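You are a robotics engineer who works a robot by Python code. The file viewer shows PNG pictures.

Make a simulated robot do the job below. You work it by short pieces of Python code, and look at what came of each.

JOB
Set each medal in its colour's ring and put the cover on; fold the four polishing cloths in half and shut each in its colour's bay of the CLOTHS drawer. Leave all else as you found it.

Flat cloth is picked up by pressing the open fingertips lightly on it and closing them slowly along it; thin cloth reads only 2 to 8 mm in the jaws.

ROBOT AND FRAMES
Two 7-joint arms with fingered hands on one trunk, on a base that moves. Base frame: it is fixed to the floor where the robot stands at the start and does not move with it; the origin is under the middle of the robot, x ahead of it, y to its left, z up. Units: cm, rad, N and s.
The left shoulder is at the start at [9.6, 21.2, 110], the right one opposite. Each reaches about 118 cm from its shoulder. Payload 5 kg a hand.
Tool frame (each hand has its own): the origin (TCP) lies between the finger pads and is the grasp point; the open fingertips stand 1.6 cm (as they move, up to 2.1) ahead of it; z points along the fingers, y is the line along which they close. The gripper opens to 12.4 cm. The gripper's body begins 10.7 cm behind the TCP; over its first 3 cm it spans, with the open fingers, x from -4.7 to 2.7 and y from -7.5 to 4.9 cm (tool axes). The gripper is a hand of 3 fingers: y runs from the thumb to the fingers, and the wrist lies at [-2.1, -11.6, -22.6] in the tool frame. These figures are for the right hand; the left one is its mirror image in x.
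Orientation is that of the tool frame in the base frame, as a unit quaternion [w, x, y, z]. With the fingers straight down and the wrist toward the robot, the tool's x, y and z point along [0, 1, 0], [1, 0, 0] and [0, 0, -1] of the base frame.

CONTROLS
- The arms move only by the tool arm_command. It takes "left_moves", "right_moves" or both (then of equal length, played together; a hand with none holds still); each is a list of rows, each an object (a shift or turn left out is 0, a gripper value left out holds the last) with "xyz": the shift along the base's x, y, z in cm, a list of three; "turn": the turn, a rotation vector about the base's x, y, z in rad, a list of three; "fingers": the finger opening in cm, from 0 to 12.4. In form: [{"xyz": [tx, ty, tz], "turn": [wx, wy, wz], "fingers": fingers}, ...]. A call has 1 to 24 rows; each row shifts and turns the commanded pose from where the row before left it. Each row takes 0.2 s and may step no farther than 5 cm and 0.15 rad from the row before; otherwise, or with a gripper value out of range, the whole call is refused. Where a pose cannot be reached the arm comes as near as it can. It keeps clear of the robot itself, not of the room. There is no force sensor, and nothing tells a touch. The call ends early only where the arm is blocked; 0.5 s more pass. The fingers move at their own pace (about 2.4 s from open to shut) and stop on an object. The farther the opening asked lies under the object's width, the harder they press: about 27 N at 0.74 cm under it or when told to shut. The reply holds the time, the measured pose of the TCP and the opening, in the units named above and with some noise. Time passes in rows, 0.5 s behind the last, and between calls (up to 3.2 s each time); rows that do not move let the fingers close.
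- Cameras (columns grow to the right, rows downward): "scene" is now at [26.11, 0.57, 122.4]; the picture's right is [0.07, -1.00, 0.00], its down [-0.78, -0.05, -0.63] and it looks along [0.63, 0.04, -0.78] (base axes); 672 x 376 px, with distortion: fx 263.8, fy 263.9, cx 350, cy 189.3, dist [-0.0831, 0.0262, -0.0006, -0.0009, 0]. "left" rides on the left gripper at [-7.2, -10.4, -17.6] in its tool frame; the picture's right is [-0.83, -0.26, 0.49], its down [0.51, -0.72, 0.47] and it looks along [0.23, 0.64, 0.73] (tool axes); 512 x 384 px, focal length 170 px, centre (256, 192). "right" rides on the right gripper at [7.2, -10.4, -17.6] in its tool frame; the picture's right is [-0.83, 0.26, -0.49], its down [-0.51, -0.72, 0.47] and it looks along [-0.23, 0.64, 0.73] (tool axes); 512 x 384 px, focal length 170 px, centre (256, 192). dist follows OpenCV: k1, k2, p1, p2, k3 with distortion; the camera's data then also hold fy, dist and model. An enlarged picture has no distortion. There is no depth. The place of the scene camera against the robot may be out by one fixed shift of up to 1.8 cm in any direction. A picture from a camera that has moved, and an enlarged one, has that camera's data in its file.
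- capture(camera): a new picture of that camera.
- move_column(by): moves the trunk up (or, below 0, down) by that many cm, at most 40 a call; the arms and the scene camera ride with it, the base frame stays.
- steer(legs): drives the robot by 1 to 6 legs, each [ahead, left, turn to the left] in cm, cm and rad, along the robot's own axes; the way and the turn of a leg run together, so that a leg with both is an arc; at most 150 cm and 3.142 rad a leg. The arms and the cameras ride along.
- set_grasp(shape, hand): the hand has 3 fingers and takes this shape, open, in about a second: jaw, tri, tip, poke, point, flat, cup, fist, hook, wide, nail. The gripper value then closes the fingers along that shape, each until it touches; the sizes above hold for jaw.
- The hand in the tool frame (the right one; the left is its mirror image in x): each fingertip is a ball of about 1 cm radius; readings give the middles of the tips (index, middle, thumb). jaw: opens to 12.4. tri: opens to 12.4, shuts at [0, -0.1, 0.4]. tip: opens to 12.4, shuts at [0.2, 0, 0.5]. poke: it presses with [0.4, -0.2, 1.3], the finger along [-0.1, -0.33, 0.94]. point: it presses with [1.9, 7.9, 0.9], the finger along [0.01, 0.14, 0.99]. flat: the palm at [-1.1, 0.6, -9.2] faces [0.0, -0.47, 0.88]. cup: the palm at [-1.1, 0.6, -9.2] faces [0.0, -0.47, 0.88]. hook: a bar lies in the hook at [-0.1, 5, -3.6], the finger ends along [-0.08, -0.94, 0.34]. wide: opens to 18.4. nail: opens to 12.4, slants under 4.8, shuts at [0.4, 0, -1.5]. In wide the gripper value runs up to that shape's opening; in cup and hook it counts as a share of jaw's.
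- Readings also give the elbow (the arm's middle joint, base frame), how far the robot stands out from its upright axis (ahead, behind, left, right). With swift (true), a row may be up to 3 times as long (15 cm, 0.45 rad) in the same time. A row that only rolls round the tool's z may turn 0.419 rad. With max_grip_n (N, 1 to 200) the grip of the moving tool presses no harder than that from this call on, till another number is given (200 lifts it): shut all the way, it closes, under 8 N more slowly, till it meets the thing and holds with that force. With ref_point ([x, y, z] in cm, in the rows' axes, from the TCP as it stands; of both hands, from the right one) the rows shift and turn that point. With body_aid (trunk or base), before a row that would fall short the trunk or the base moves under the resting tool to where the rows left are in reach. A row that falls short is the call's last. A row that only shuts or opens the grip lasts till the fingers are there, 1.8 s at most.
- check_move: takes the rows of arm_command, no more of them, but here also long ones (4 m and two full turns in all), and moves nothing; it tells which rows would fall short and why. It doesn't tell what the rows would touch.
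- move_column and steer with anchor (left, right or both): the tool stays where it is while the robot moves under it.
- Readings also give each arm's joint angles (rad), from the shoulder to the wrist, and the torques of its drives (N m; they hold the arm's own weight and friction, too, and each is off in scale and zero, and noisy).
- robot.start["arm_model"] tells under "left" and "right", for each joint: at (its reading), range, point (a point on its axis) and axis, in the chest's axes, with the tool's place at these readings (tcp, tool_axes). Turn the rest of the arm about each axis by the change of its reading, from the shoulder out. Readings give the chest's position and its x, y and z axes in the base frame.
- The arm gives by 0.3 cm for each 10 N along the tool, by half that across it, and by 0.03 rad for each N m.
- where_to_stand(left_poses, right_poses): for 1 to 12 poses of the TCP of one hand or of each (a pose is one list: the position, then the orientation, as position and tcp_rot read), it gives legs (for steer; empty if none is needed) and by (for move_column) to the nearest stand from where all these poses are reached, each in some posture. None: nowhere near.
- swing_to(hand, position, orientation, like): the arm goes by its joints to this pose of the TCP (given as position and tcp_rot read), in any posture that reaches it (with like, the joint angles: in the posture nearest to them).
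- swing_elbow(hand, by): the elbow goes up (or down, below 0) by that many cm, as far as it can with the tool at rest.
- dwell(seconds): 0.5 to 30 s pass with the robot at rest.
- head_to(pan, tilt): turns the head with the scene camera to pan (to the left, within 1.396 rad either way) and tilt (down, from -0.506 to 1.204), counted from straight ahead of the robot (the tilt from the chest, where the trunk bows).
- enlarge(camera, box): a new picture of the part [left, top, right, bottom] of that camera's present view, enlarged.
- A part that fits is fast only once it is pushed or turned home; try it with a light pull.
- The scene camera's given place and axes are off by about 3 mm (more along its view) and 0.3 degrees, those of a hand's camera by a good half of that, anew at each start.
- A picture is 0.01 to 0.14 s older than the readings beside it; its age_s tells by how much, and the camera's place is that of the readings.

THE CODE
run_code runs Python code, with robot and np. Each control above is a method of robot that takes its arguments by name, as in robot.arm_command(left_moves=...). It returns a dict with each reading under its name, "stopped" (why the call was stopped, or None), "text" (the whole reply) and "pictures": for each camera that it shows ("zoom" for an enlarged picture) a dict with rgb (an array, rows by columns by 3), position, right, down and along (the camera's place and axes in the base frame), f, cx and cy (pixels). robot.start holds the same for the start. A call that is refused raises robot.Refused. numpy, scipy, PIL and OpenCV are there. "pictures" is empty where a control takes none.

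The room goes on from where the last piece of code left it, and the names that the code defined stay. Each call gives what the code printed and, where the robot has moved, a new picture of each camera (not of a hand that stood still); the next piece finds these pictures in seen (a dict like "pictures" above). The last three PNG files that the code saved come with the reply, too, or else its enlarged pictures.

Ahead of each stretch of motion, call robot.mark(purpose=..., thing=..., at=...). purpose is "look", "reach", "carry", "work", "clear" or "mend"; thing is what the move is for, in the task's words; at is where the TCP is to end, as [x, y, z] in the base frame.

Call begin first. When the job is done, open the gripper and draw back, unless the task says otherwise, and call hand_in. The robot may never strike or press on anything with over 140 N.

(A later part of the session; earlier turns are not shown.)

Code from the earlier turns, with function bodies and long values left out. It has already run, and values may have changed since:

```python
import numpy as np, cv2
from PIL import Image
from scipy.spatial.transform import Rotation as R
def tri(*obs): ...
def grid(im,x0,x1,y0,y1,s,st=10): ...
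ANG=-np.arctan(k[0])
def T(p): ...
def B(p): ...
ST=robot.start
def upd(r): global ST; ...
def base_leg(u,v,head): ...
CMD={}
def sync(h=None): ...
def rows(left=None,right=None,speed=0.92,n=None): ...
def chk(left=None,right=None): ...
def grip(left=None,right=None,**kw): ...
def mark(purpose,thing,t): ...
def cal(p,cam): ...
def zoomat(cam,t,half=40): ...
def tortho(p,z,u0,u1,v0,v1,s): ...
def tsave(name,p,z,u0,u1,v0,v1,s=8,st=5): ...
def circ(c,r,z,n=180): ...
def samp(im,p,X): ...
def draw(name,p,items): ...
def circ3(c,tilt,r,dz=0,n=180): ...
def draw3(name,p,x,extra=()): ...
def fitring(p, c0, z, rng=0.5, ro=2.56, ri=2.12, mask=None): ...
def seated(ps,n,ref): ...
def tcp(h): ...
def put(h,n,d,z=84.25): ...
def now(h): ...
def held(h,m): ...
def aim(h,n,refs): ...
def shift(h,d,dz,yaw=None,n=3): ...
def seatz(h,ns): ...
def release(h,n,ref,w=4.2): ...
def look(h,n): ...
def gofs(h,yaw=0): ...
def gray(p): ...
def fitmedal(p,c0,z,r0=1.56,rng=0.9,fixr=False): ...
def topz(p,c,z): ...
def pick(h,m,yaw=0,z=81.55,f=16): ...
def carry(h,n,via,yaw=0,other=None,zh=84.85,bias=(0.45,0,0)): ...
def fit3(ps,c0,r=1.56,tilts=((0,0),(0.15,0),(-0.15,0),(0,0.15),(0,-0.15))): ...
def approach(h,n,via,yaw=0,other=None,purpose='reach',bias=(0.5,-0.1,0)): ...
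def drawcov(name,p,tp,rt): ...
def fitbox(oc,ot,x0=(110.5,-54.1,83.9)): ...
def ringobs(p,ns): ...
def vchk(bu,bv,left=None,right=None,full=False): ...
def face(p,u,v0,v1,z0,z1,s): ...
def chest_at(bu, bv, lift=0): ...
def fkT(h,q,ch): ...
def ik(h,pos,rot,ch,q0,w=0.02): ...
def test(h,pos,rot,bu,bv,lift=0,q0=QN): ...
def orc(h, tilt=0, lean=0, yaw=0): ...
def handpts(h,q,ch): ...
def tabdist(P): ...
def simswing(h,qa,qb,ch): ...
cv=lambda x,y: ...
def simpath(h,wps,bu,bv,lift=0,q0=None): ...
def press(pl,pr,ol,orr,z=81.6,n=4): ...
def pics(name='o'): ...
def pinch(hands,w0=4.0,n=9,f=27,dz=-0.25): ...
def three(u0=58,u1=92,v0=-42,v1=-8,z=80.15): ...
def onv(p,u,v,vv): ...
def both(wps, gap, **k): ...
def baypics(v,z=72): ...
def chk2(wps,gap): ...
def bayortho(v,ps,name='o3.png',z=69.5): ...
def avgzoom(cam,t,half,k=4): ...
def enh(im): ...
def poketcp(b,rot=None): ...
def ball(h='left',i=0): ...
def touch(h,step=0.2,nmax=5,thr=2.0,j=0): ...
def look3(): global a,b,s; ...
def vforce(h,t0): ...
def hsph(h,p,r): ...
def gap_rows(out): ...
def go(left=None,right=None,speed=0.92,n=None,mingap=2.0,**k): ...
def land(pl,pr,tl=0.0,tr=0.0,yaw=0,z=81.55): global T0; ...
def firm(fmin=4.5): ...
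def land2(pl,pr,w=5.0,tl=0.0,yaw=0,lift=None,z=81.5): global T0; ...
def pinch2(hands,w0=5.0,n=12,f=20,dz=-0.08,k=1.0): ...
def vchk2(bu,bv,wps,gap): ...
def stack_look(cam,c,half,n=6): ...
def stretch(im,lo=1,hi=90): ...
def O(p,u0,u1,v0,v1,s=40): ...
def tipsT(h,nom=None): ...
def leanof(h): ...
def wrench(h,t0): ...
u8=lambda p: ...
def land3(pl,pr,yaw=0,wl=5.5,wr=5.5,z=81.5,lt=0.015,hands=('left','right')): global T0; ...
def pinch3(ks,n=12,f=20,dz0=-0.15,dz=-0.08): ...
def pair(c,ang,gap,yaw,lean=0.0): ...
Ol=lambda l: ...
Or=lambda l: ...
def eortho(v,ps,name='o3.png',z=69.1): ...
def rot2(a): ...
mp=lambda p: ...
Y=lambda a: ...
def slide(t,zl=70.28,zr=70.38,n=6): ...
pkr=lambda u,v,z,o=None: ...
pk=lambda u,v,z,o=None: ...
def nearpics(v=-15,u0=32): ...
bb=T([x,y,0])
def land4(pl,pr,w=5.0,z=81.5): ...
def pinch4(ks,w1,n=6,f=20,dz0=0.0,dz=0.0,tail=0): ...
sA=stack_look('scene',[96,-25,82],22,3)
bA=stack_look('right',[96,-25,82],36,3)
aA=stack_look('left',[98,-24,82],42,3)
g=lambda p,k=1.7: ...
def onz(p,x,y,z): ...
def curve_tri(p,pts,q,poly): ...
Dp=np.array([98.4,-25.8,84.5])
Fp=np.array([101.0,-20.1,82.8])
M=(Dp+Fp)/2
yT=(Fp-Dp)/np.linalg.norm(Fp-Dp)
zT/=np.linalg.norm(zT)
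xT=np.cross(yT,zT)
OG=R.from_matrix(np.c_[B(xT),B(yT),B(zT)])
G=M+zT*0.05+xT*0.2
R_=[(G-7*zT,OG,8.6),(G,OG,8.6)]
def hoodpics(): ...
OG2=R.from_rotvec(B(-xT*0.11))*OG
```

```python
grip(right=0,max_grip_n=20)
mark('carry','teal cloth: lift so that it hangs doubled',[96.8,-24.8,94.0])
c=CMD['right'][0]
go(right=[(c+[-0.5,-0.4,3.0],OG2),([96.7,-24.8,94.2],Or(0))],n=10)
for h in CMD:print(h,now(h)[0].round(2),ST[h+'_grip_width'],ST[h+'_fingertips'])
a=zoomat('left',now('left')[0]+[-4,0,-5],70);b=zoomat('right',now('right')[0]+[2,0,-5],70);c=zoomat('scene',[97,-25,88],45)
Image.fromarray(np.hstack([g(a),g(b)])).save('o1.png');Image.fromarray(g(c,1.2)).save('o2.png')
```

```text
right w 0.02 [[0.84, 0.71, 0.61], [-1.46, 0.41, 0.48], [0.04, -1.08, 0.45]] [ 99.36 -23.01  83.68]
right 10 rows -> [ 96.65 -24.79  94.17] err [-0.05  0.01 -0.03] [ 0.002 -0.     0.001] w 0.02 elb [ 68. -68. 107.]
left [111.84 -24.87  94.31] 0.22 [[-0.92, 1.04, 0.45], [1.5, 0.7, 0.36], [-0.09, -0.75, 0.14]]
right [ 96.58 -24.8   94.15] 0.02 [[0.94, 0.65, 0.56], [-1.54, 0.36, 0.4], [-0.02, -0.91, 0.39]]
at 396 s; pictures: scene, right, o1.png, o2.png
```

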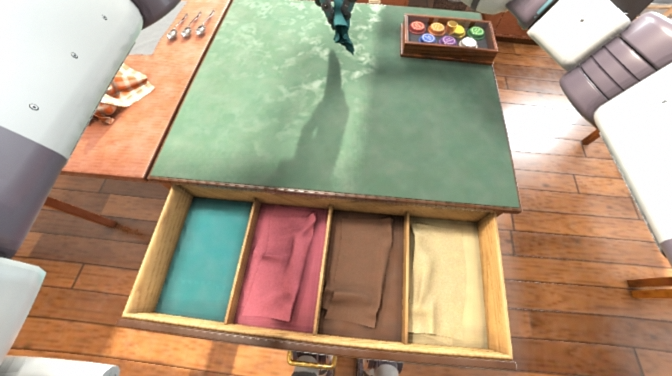

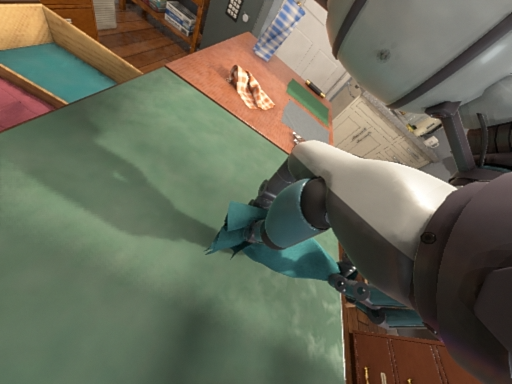

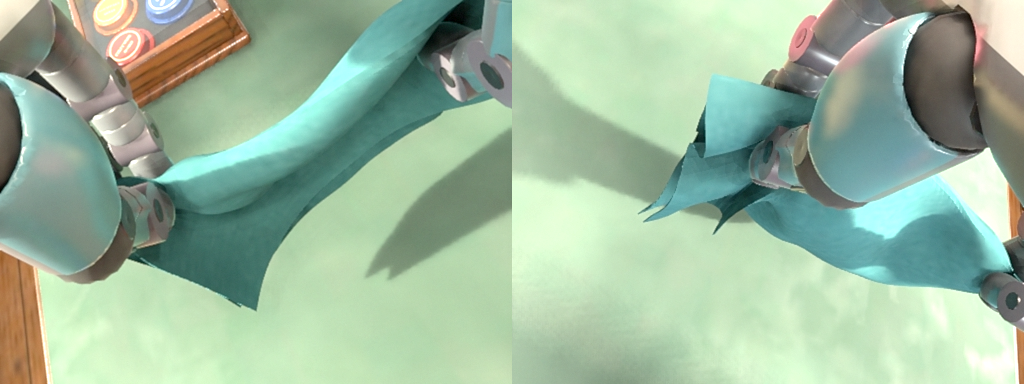

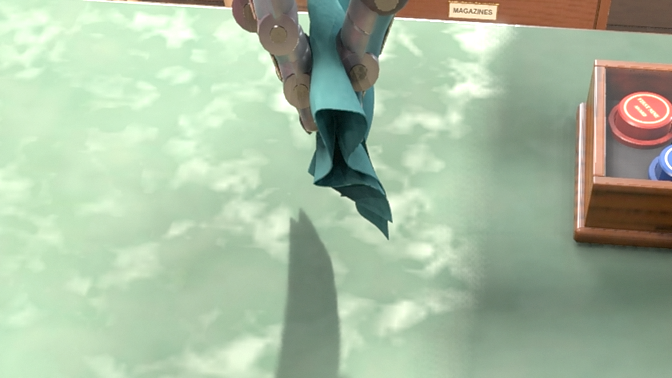

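```python
sA=stack_look('scene',[94,-25,92],24,2);bA=stack_look('right',[93,-25,92],50,2);aA=stack_look('left',[108,-25,89],100,2)
Image.fromarray(g(sA,1.3)).resize((1344,752),Image.BICUBIC).save('o1.png')
Image.fromarray(g(bA)).resize((1024,768),Image.BICUBIC).save('o2.png')
Image.fromarray(g(aA)).resize((1024,768),Image.BICUBIC).save('o3.png')
```

```text
at 396 s; pictures: o1.png, o2.png, o3.png
```

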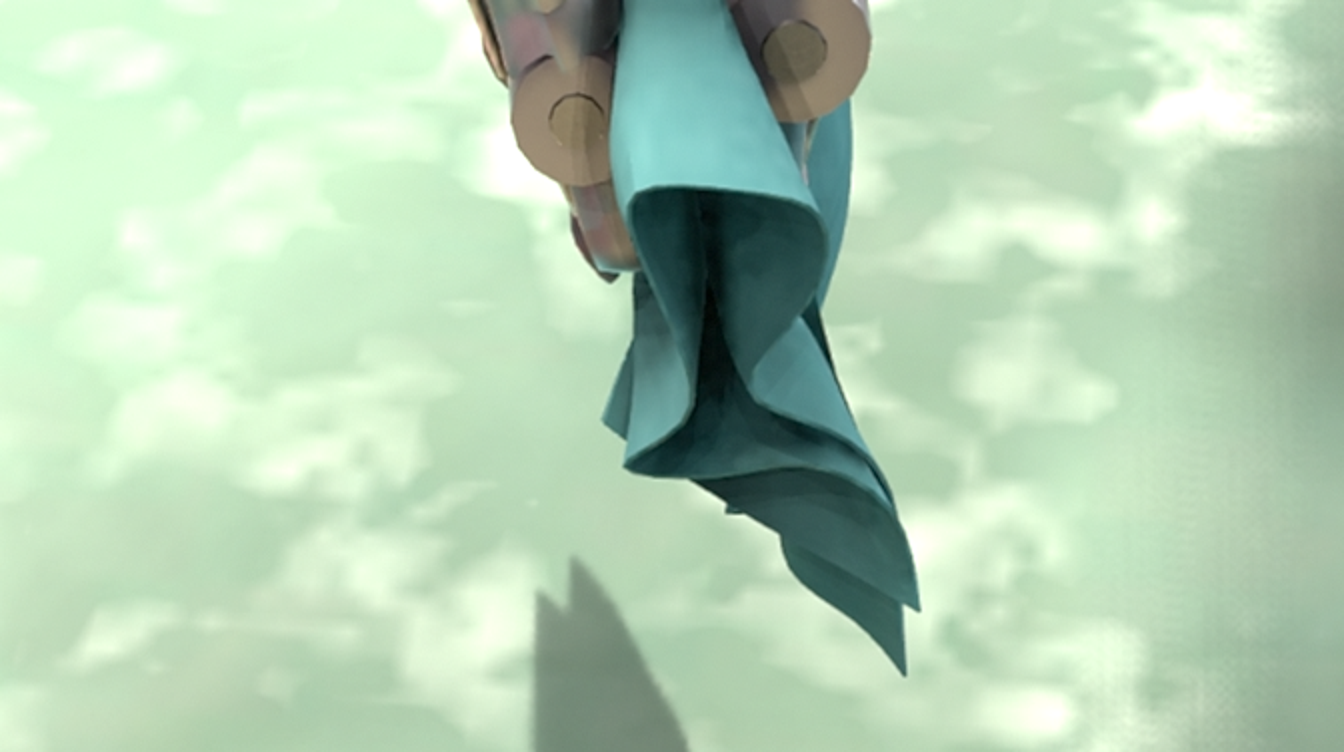

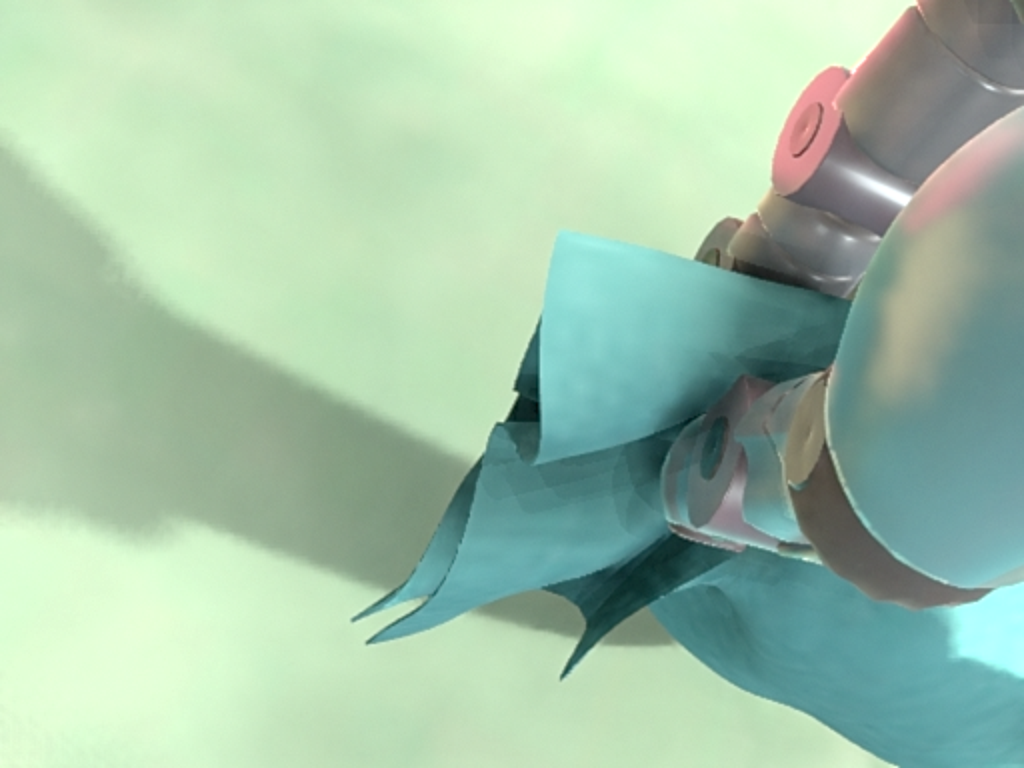

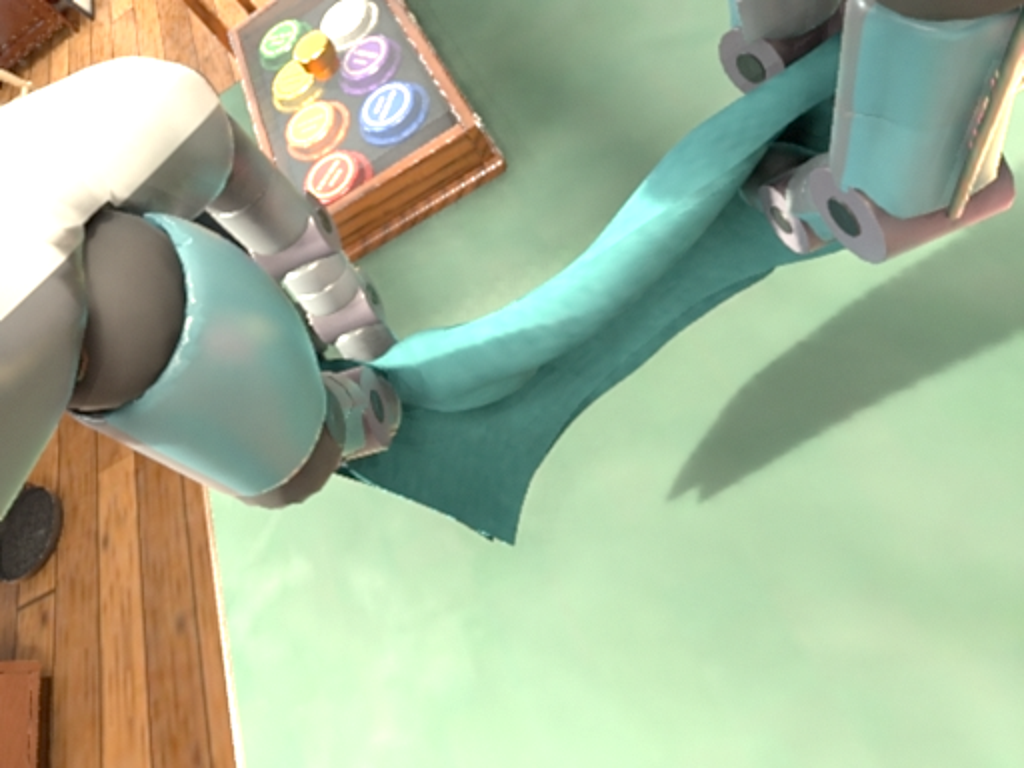

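```python
for nm,ob in {'n1':[(sA,905,675),(bA,352,621)],'n2':[(sA,920,610),(bA,366,644)],'wave':[(sA,800,580),(bA,562,679)],'loopL':[(sA,645,188),(bA,562,231)],'loopR':[(sA,826,240),(bA,537,462)],'far':[(sA,603,420),(aA,514,544)]}.items():
    X,e=tri(*[(p,x/2,y/2) for p,x,y in ob]);print(nm,T(X).round(2),e)
for bv in(-26,-18,-12):
    print(bv);vchk2(1.5,bv,[([80,bv+9,94.5],0),([60,10,94.5],0),([47,16.5,93],0),([46.5,16.5,84],0.05),([46.5,12,81.5],0.08),([46.5,6,79],0.1),([46.5,0,73],0.1),([46.5,-2.5,71.4],0.12)],15.2)
```

```text
n1 [ 92.88 -28.54  88.12] [0.12, 0.12]
n2 [ 93.16 -28.89  89.03] [0.03, 0.03]
wave [ 97.62 -26.73  85.87] [0.31, 0.31]
loopL [ 91.96 -24.91  96.37] [0.05, 0.05]
loopR [ 93.32 -27.39  94.83] [0.02, 0.02]
far [112.37 -21.63  78.58] [0.9, 0.9]
-26
every row is in reach
-18
every row is in reach
-12
every row is in reach
at 396 s; pictures: scene
```

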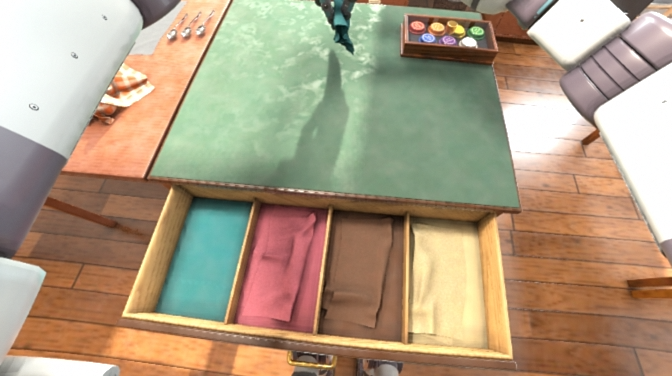

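```python
vchk2(1.5,-7,[([88,1.5,94.3],0),([60,12,94.5],0),([47,16.5,92],0),([46.3,16.8,84],0.1),([46.3,15.5,80.3],0.15),([46.3,9,80],0.22),([46.3,5.8,78.3],0.25),([46.3,5.2,73],0.25),([46.3,0,71.5],0.25),([46.3,-4,75],0.25)],15.2)
mark('carry','teal cloth to the teal bay',[88.4,1.5,94.3])
upd(robot.steer(legs=[base_leg(1.5,-7,ANG)]));sync()
x,y,_=ST['robot x, y, heading'];bb=T([x,y,0]);print(bb,ST['robot x, y, heading'],ST['stopped'])
for h in CMD:print(h,now(h)[0].round(2),ST[h+'_grip_width'],CMD[h][2],CMD[h][0].round(2))
s=zoomat('scene',[46,5,75],70)
Image.fromarray(np.hstack([grid(tortho(s,z,26,64,-10,22,16),26,64,-10,22,16,2) for z in(77.3,68.8)])).save('o2.png')
```

```text
every row is in reach
[ 0.84046697 -6.6205827   0.        ] [3.23, -5.84, 0.374] None
left [96.01  1.58 94.17] 0.22 0.0 [95.93  1.71 94.08]
right [80.62  1.8  94.02] 0.02 0.0 [80.75  1.62 94.02]
at 399 s; pictures: scene, right, left, o2.png
```

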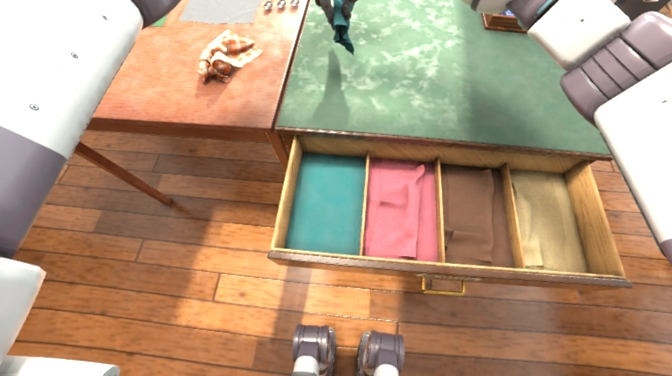

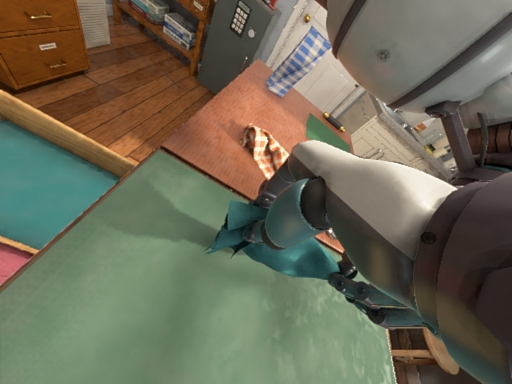

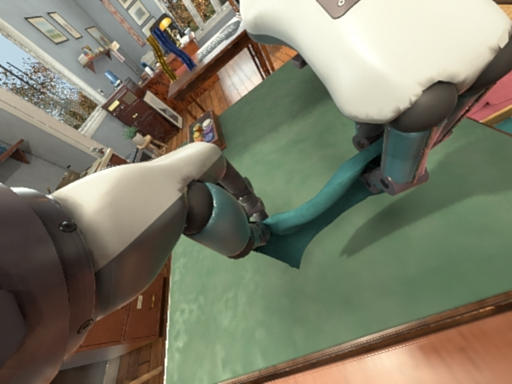

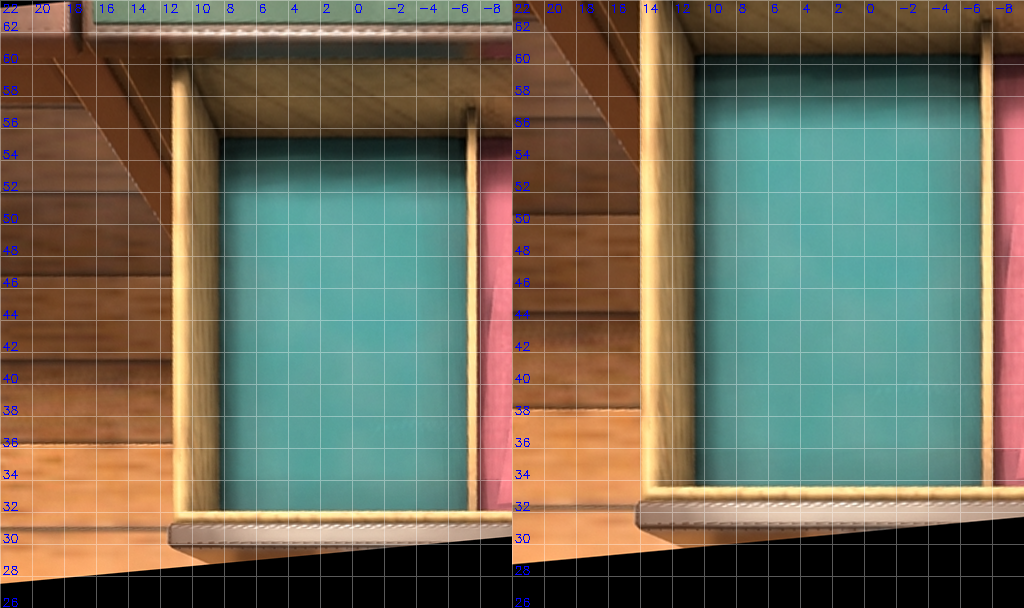

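```python
mark('carry','teal cloth to the teal bay',[46.4,16.3,80.8])
wp=[([70,6,94.3],0),([50,13,94],0.02),([46.4,16.5,90],0.05),([46.4,16.8,84],0.1),([46.4,16.3,80.8],0.15)]
chk2(wp,16.0)
both(wp,16.0,speed=0.7)
for h in CMD:print(h,ST[h+'_grip_width'],ST[h+'_fingertips'])
a,b,s=baypics(13,z=76)
```

```text
every row is in reach
left 18 rows -> [54.59 16.43 80.84] err [0.19 0.13 0.04] [-0.001  0.    -0.002] w 0.2 elb [ 28.  57. 112.]
right 18 rows -> [38.23 16.68 80.91] err [-0.17  0.38  0.11] [-0.007  0.003  0.   ] w 0.02 elb [ 44. -41.  92.]
left 0.2 [[-0.92, 1.04, 0.45], [1.5, 0.7, 0.36], [-0.09, -0.75, 0.14]]
right 0.02 [[0.94, 0.65, 0.56], [-1.54, 0.36, 0.4], [-0.02, -0.91, 0.39]]
at 404 s; pictures: scene, right, left, o1.png, o2.png
```

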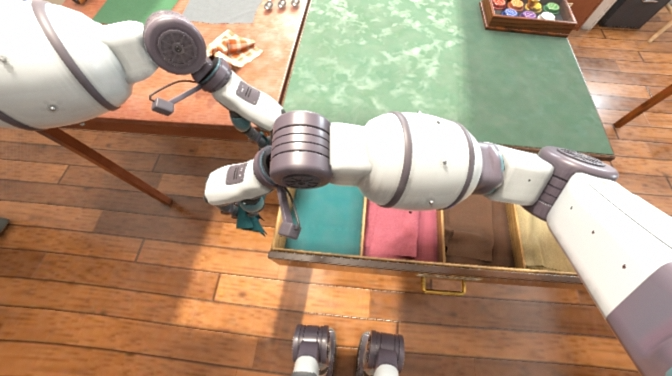

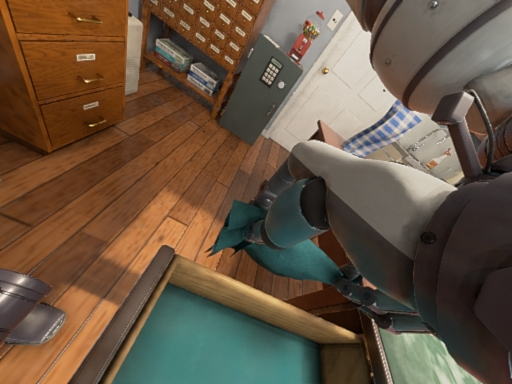

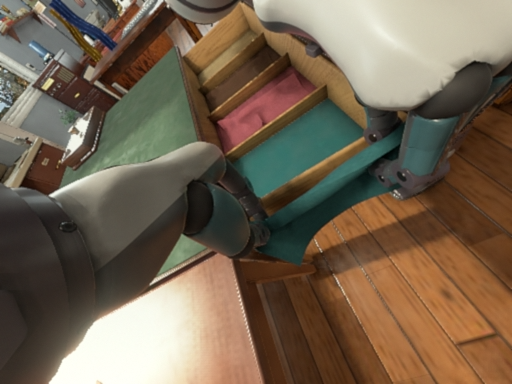

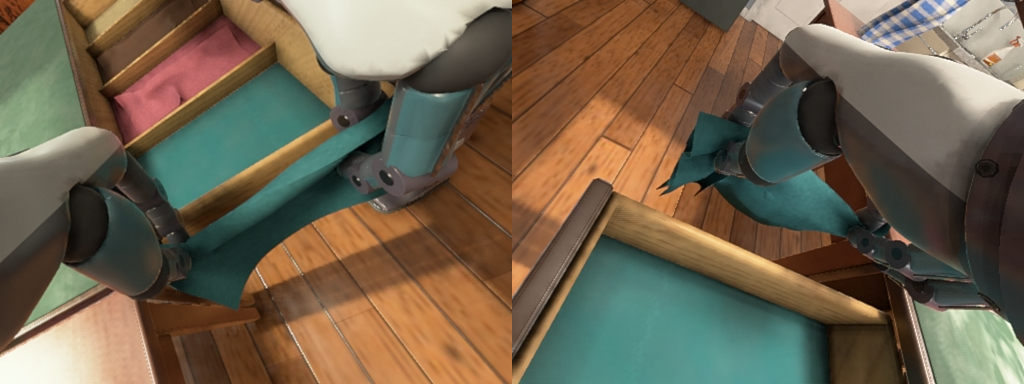

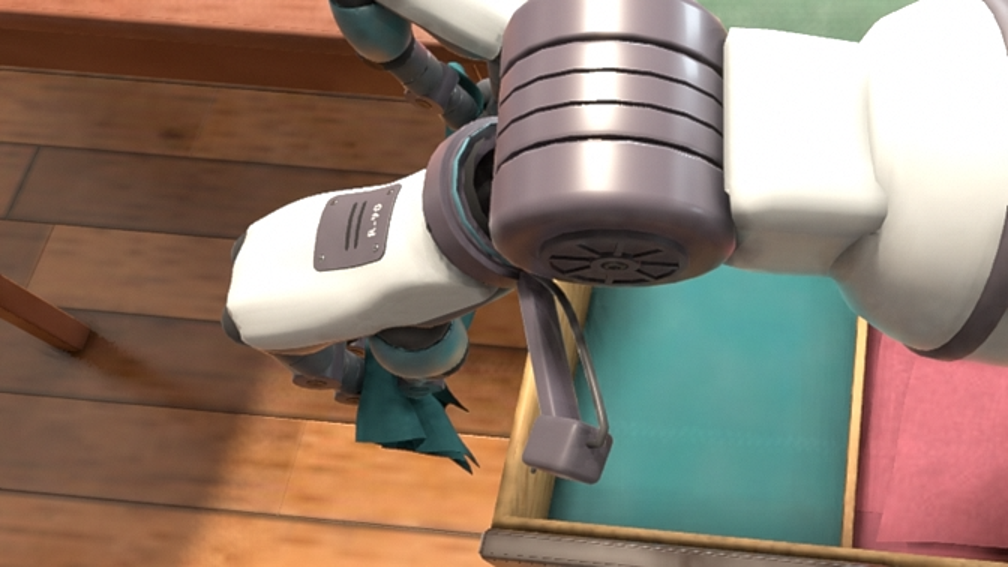

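```python
L_=[([54.5,13,80.3],Ol(.18)),([54.5,8.5,80],Ol(.22)),([54.5,5.0,78.2],Ol(.25)),([54.5,3.2,73.5],Ol(.25)),([54.5,1.8,72.2],Ol(.25))]
R_=[([38.4,13,80.1],Or(.18)),([38.4,8.7,79.9],Or(.22)),([38.4,5.6,78.4],Or(.25)),([38.4,4.9,73.6],Or(.25)),([38.4,4.0,72.2],Or(.25))]
simpath('right',R_[-2:]+[([38.4,0,71.6],Or(.25))],bb[0],bb[1])
mark('work','teal cloth: fold it down into the teal bay',[46.4,0,71.6])
go(left=L_,right=R_,n=16)
for h in CMD:print(h,ST[h+'_grip_width'],ST[h+'_fingertips'])
a,b,s=baypics(4,z=72)
```

```text
right [38.4  4.9 73.6] err 0.0 [ 1.15  0.69 -1.37  2.26  0.9  -0.79 -0.16] elb [ 33. -55.  91.]
   right [38.4  4.  72.2] err 0.0 [ 1.14  0.71 -1.38  2.25  0.91 -0.76 -0.2 ] elb [ 32. -56.  91.]
   right [38.4  0.  71.6] err 0.0 [ 1.11  0.8  -1.35  2.27  0.98 -0.72 -0.29] elb [ 30. -60.  92.]
left 16 rows -> [54.43  1.64 72.27] err [-0.07 -0.16  0.07] [-0.005  0.    -0.002] w 0.2 elb [ 39.  48. 104.]
right 16 rows -> [38.43  4.09 72.35] err [0.03 0.09 0.15] [-0.001 -0.001 -0.   ] w 0.02 elb [ 34. -57.  93.]
left 0.2 [[-0.92, 1.04, 0.45], [1.5, 0.7, 0.36], [-0.09, -0.75, 0.14]]
right 0.02 [[0.94, 0.65, 0.56], [-1.54, 0.36, 0.4], [-0.02, -0.91, 0.39]]
at 408 s; pictures: scene, right, left, o1.png, o2.png
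```

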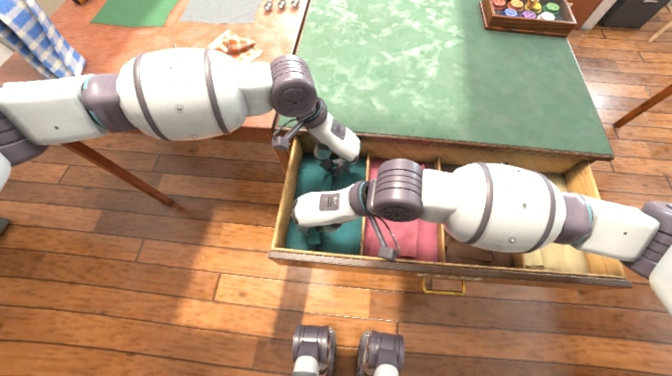

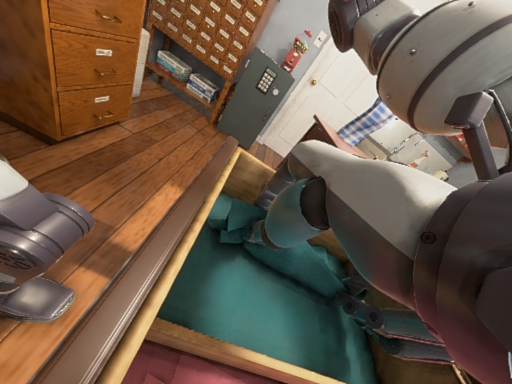

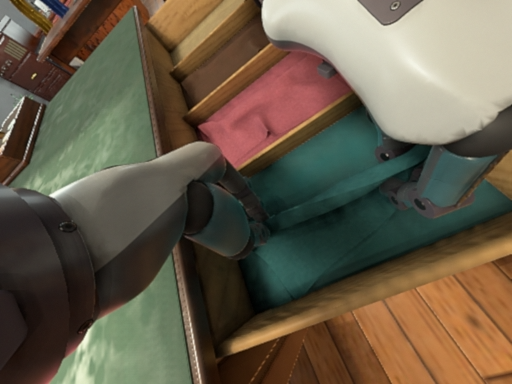

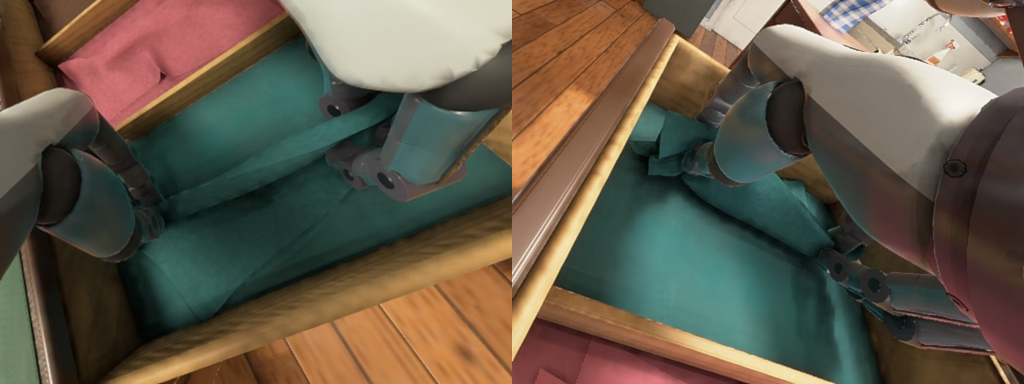

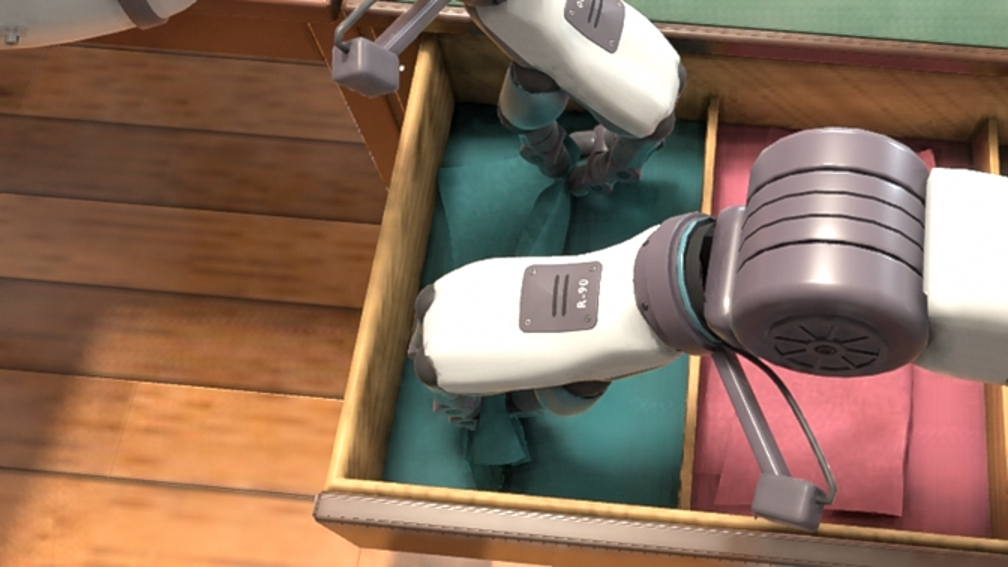

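```python
sA=stack_look('scene',[36,4,71],20,3);bA=stack_look('right',[36,4,71],42,3);aA=stack_look('left',[40,6,70],42,3)
Image.fromarray(g(sA,2.4)).resize((1344,752),Image.BICUBIC).save('o1.png')
Image.fromarray(g(bA,2.6)).resize((1024,768),Image.BICUBIC).save('o2.png')
Image.fromarray(g(aA,2.6)).resize((1024,768),Image.BICUBIC).save('o3.png')
```

```text
at 408 s; pictures: o1.png, o2.png, o3.png
```

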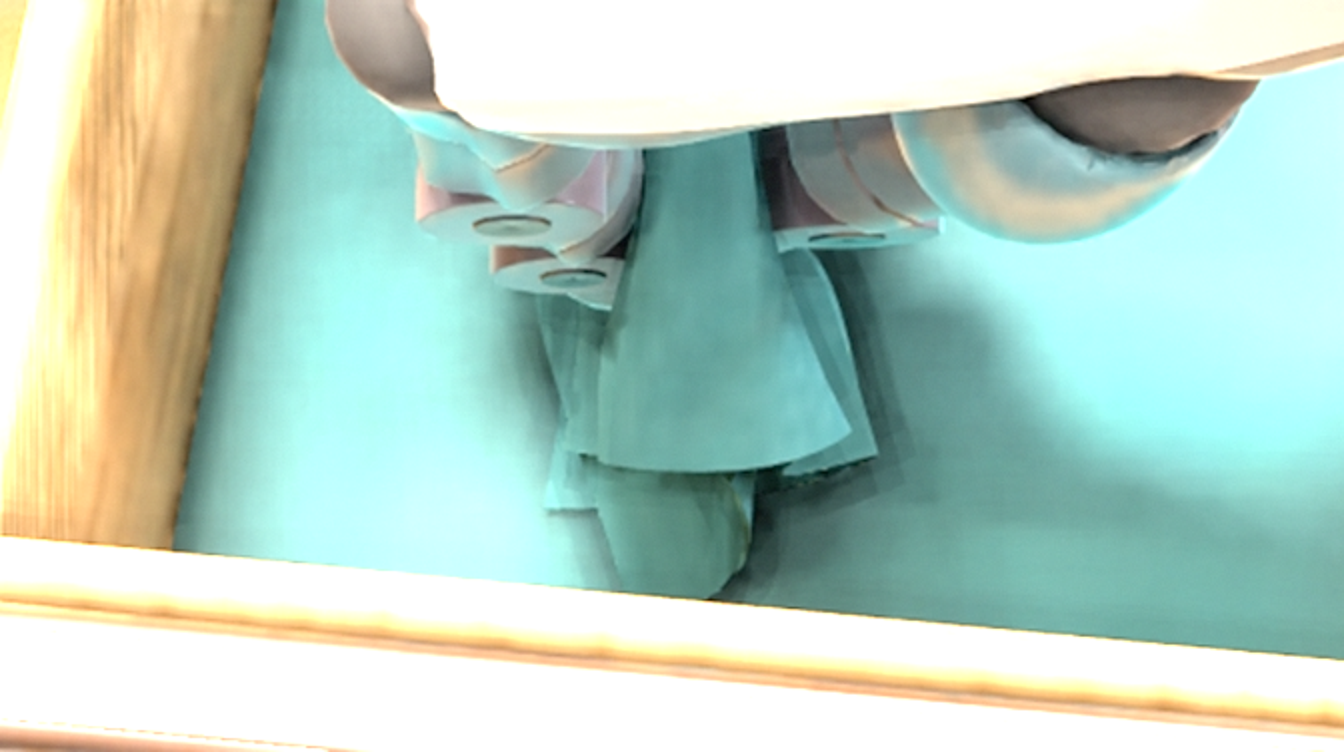

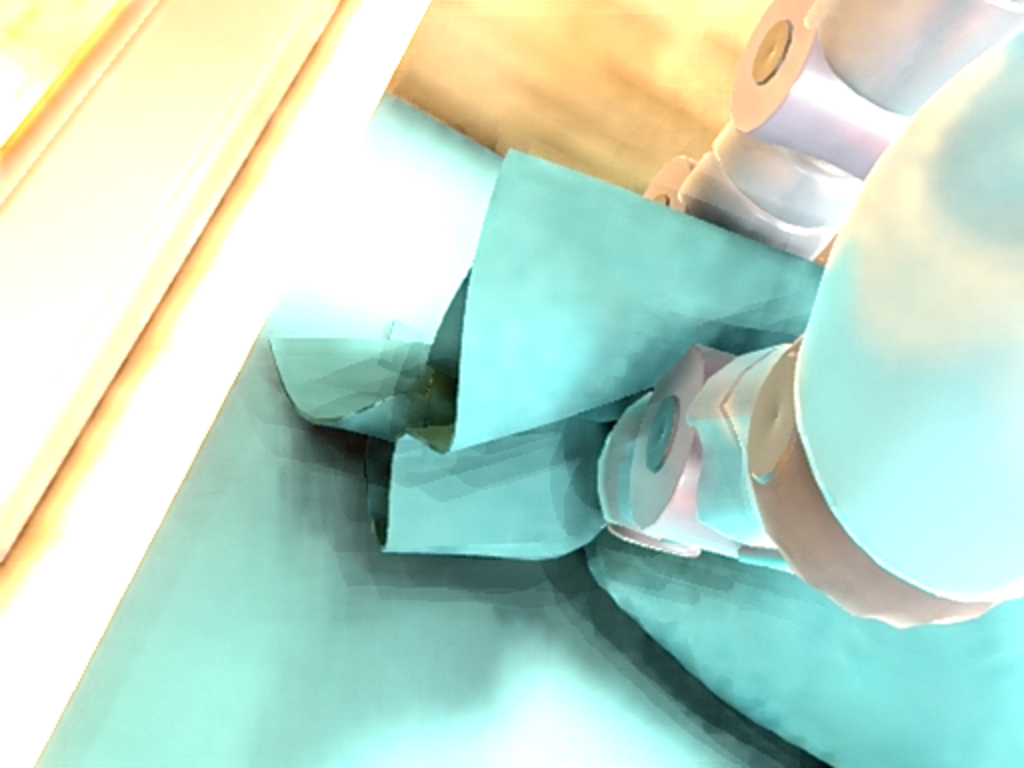

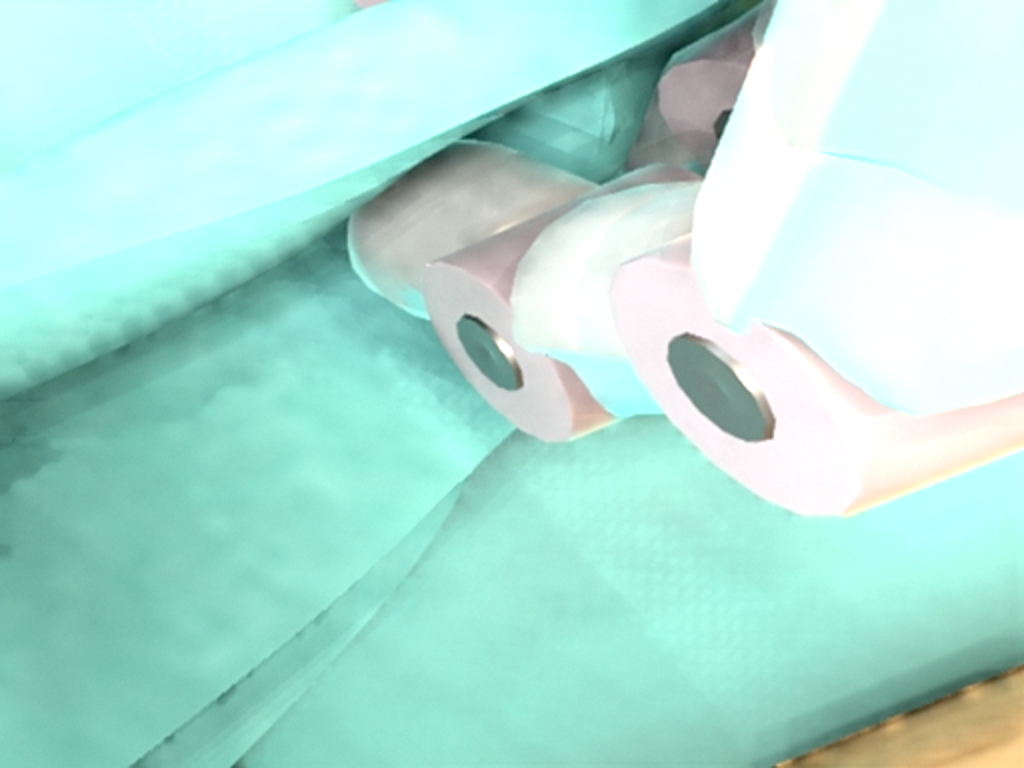

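```python
go(left=[([54.5,-2.4,71.6],Ol(.25))],right=[([38.3,-1.5,71.6],Or(.3))],n=7)
for h in CMD:print(h,ST[h+'_grip_width'],ST[h+'_fingertips'])
a,b,s=baypics(1,z=71)
eortho(1.5,[a,b,s])
sA=stack_look('scene',[37,1,71],24,2);bA=stack_look('right',[36,0,71],45,2)
Image.fromarray(g(sA,2.0)).resize((1008,564),Image.BICUBIC).save('o2.png')
Image.fromarray(np.hstack([g(a,2),g(bA,2.2)])).save('o1.png')
```

```text
left 7 rows -> [54.43 -2.5  71.91] err [-0.07 -0.1   0.31] [-0.005  0.    -0.002] w 0.2 elb [ 42.  45. 103.]
right 7 rows -> [38.36 -1.31 71.83] err [0.06 0.19 0.23] [-0.004 -0.001 -0.003] w 0.02 elb [ 32. -62.  97.]
left 0.2 [[-0.92, 1.04, 0.45], [1.5, 0.7, 0.36], [-0.09, -0.75, 0.14]]
right 0.02 [[0.94, 0.65, 0.56], [-1.54, 0.36, 0.4], [-0.02, -0.91, 0.39]]
at 410 s; pictures: scene, right, left, o3.png, o2.png, o1.png
```

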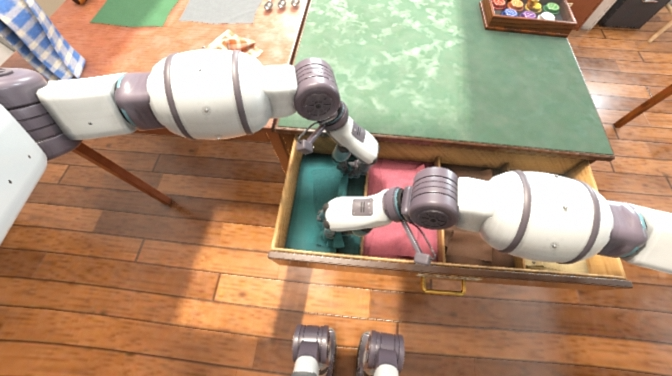

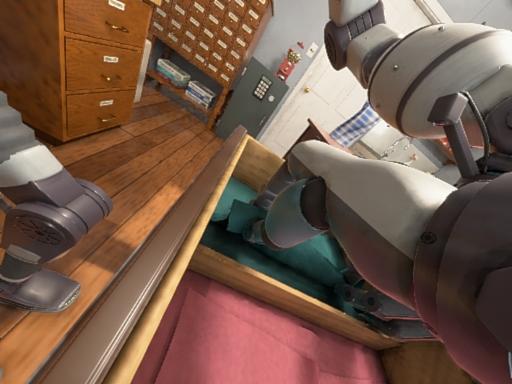

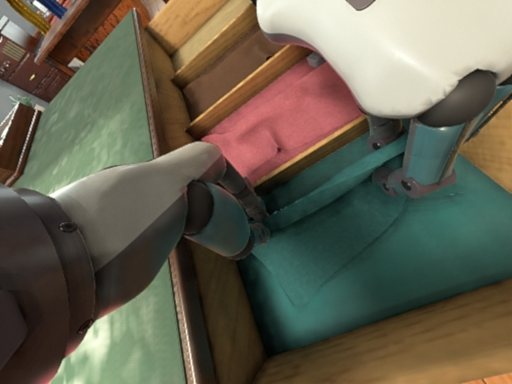

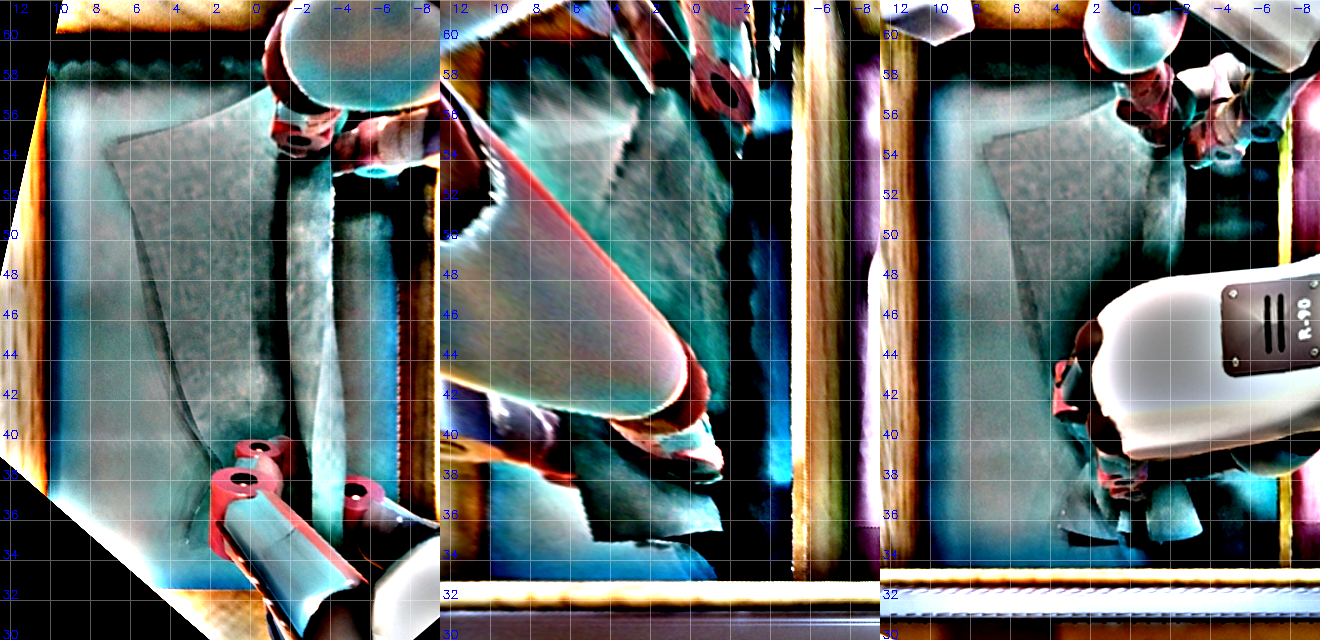

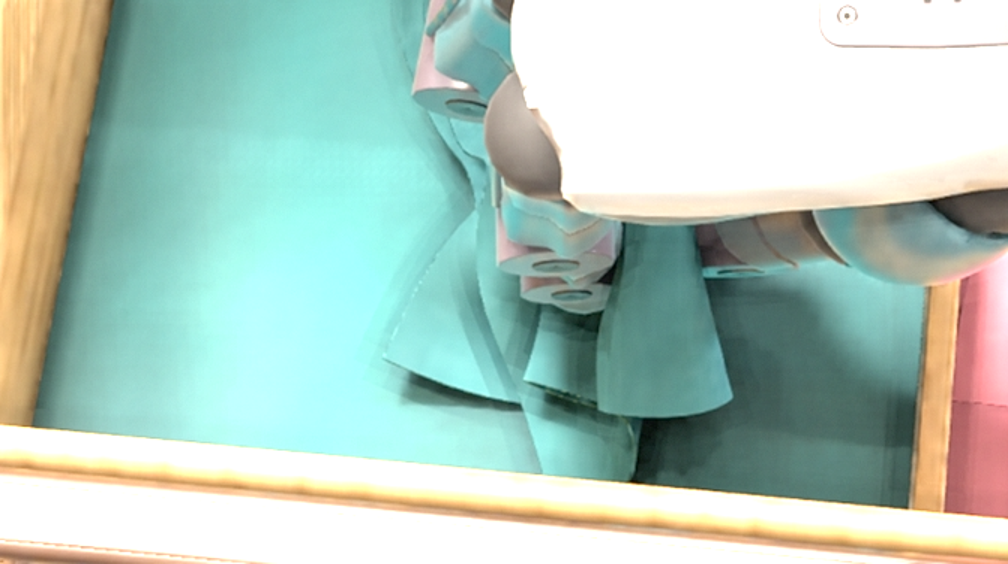

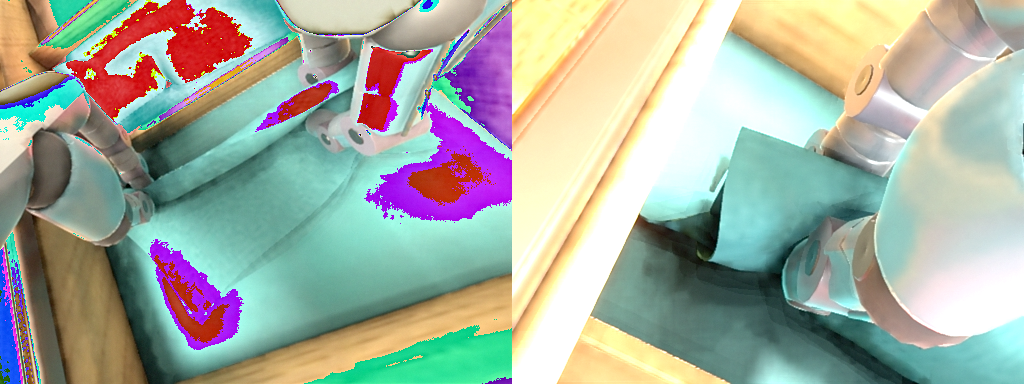

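```python
mark('clear','teal cloth: let go of the crease',[46.4,-2.5,73.5])
go(left=[([54.5,-2.2,72.2],None,1.4),([54.5,-2.4,73.8],None,3.0)],right=[([38.3,-1.3,72.2],None,1.6),([38.3,-1.8,73.6],None,3.6)],n=7)
def g(p,k=1.7):return np.clip(255*(np.asarray(p['rgb'],np.float32)*k/255)**0.8,0,255).astype(np.uint8)
def tealpics():
    global a,b,s,sA,bA
    a,b,s=baypics(1,z=71);eortho(1.5,[a,b,s])
    sA=stack_look('scene',[39,1,71],28,2);bA=stack_look('right',[39,0,71],70,2)
    Image.fromarray(g(sA,1.9)).resize((1008,564),Image.BICUBIC).save('o2.png')
    Image.fromarray(np.hstack([g(a,1.8),g(bA,2.0)])).resize((1536,576),Image.BICUBIC).save('o1.png')
tealpics()
```

```text
left 7 rows -> [54.52 -2.45 73.99] err [ 0.02 -0.05  0.19] [-0.007  0.001 -0.002] w 2.7 elb [ 42.  45. 104.]
right 7 rows -> [38.35 -1.59 73.74] err [0.05 0.21 0.14] [-0.006  0.001 -0.003] w 3.1 elb [ 32. -62.  98.]
at 412 s; pictures: scene, right, left, o3.png, o2.png, o1.png
```

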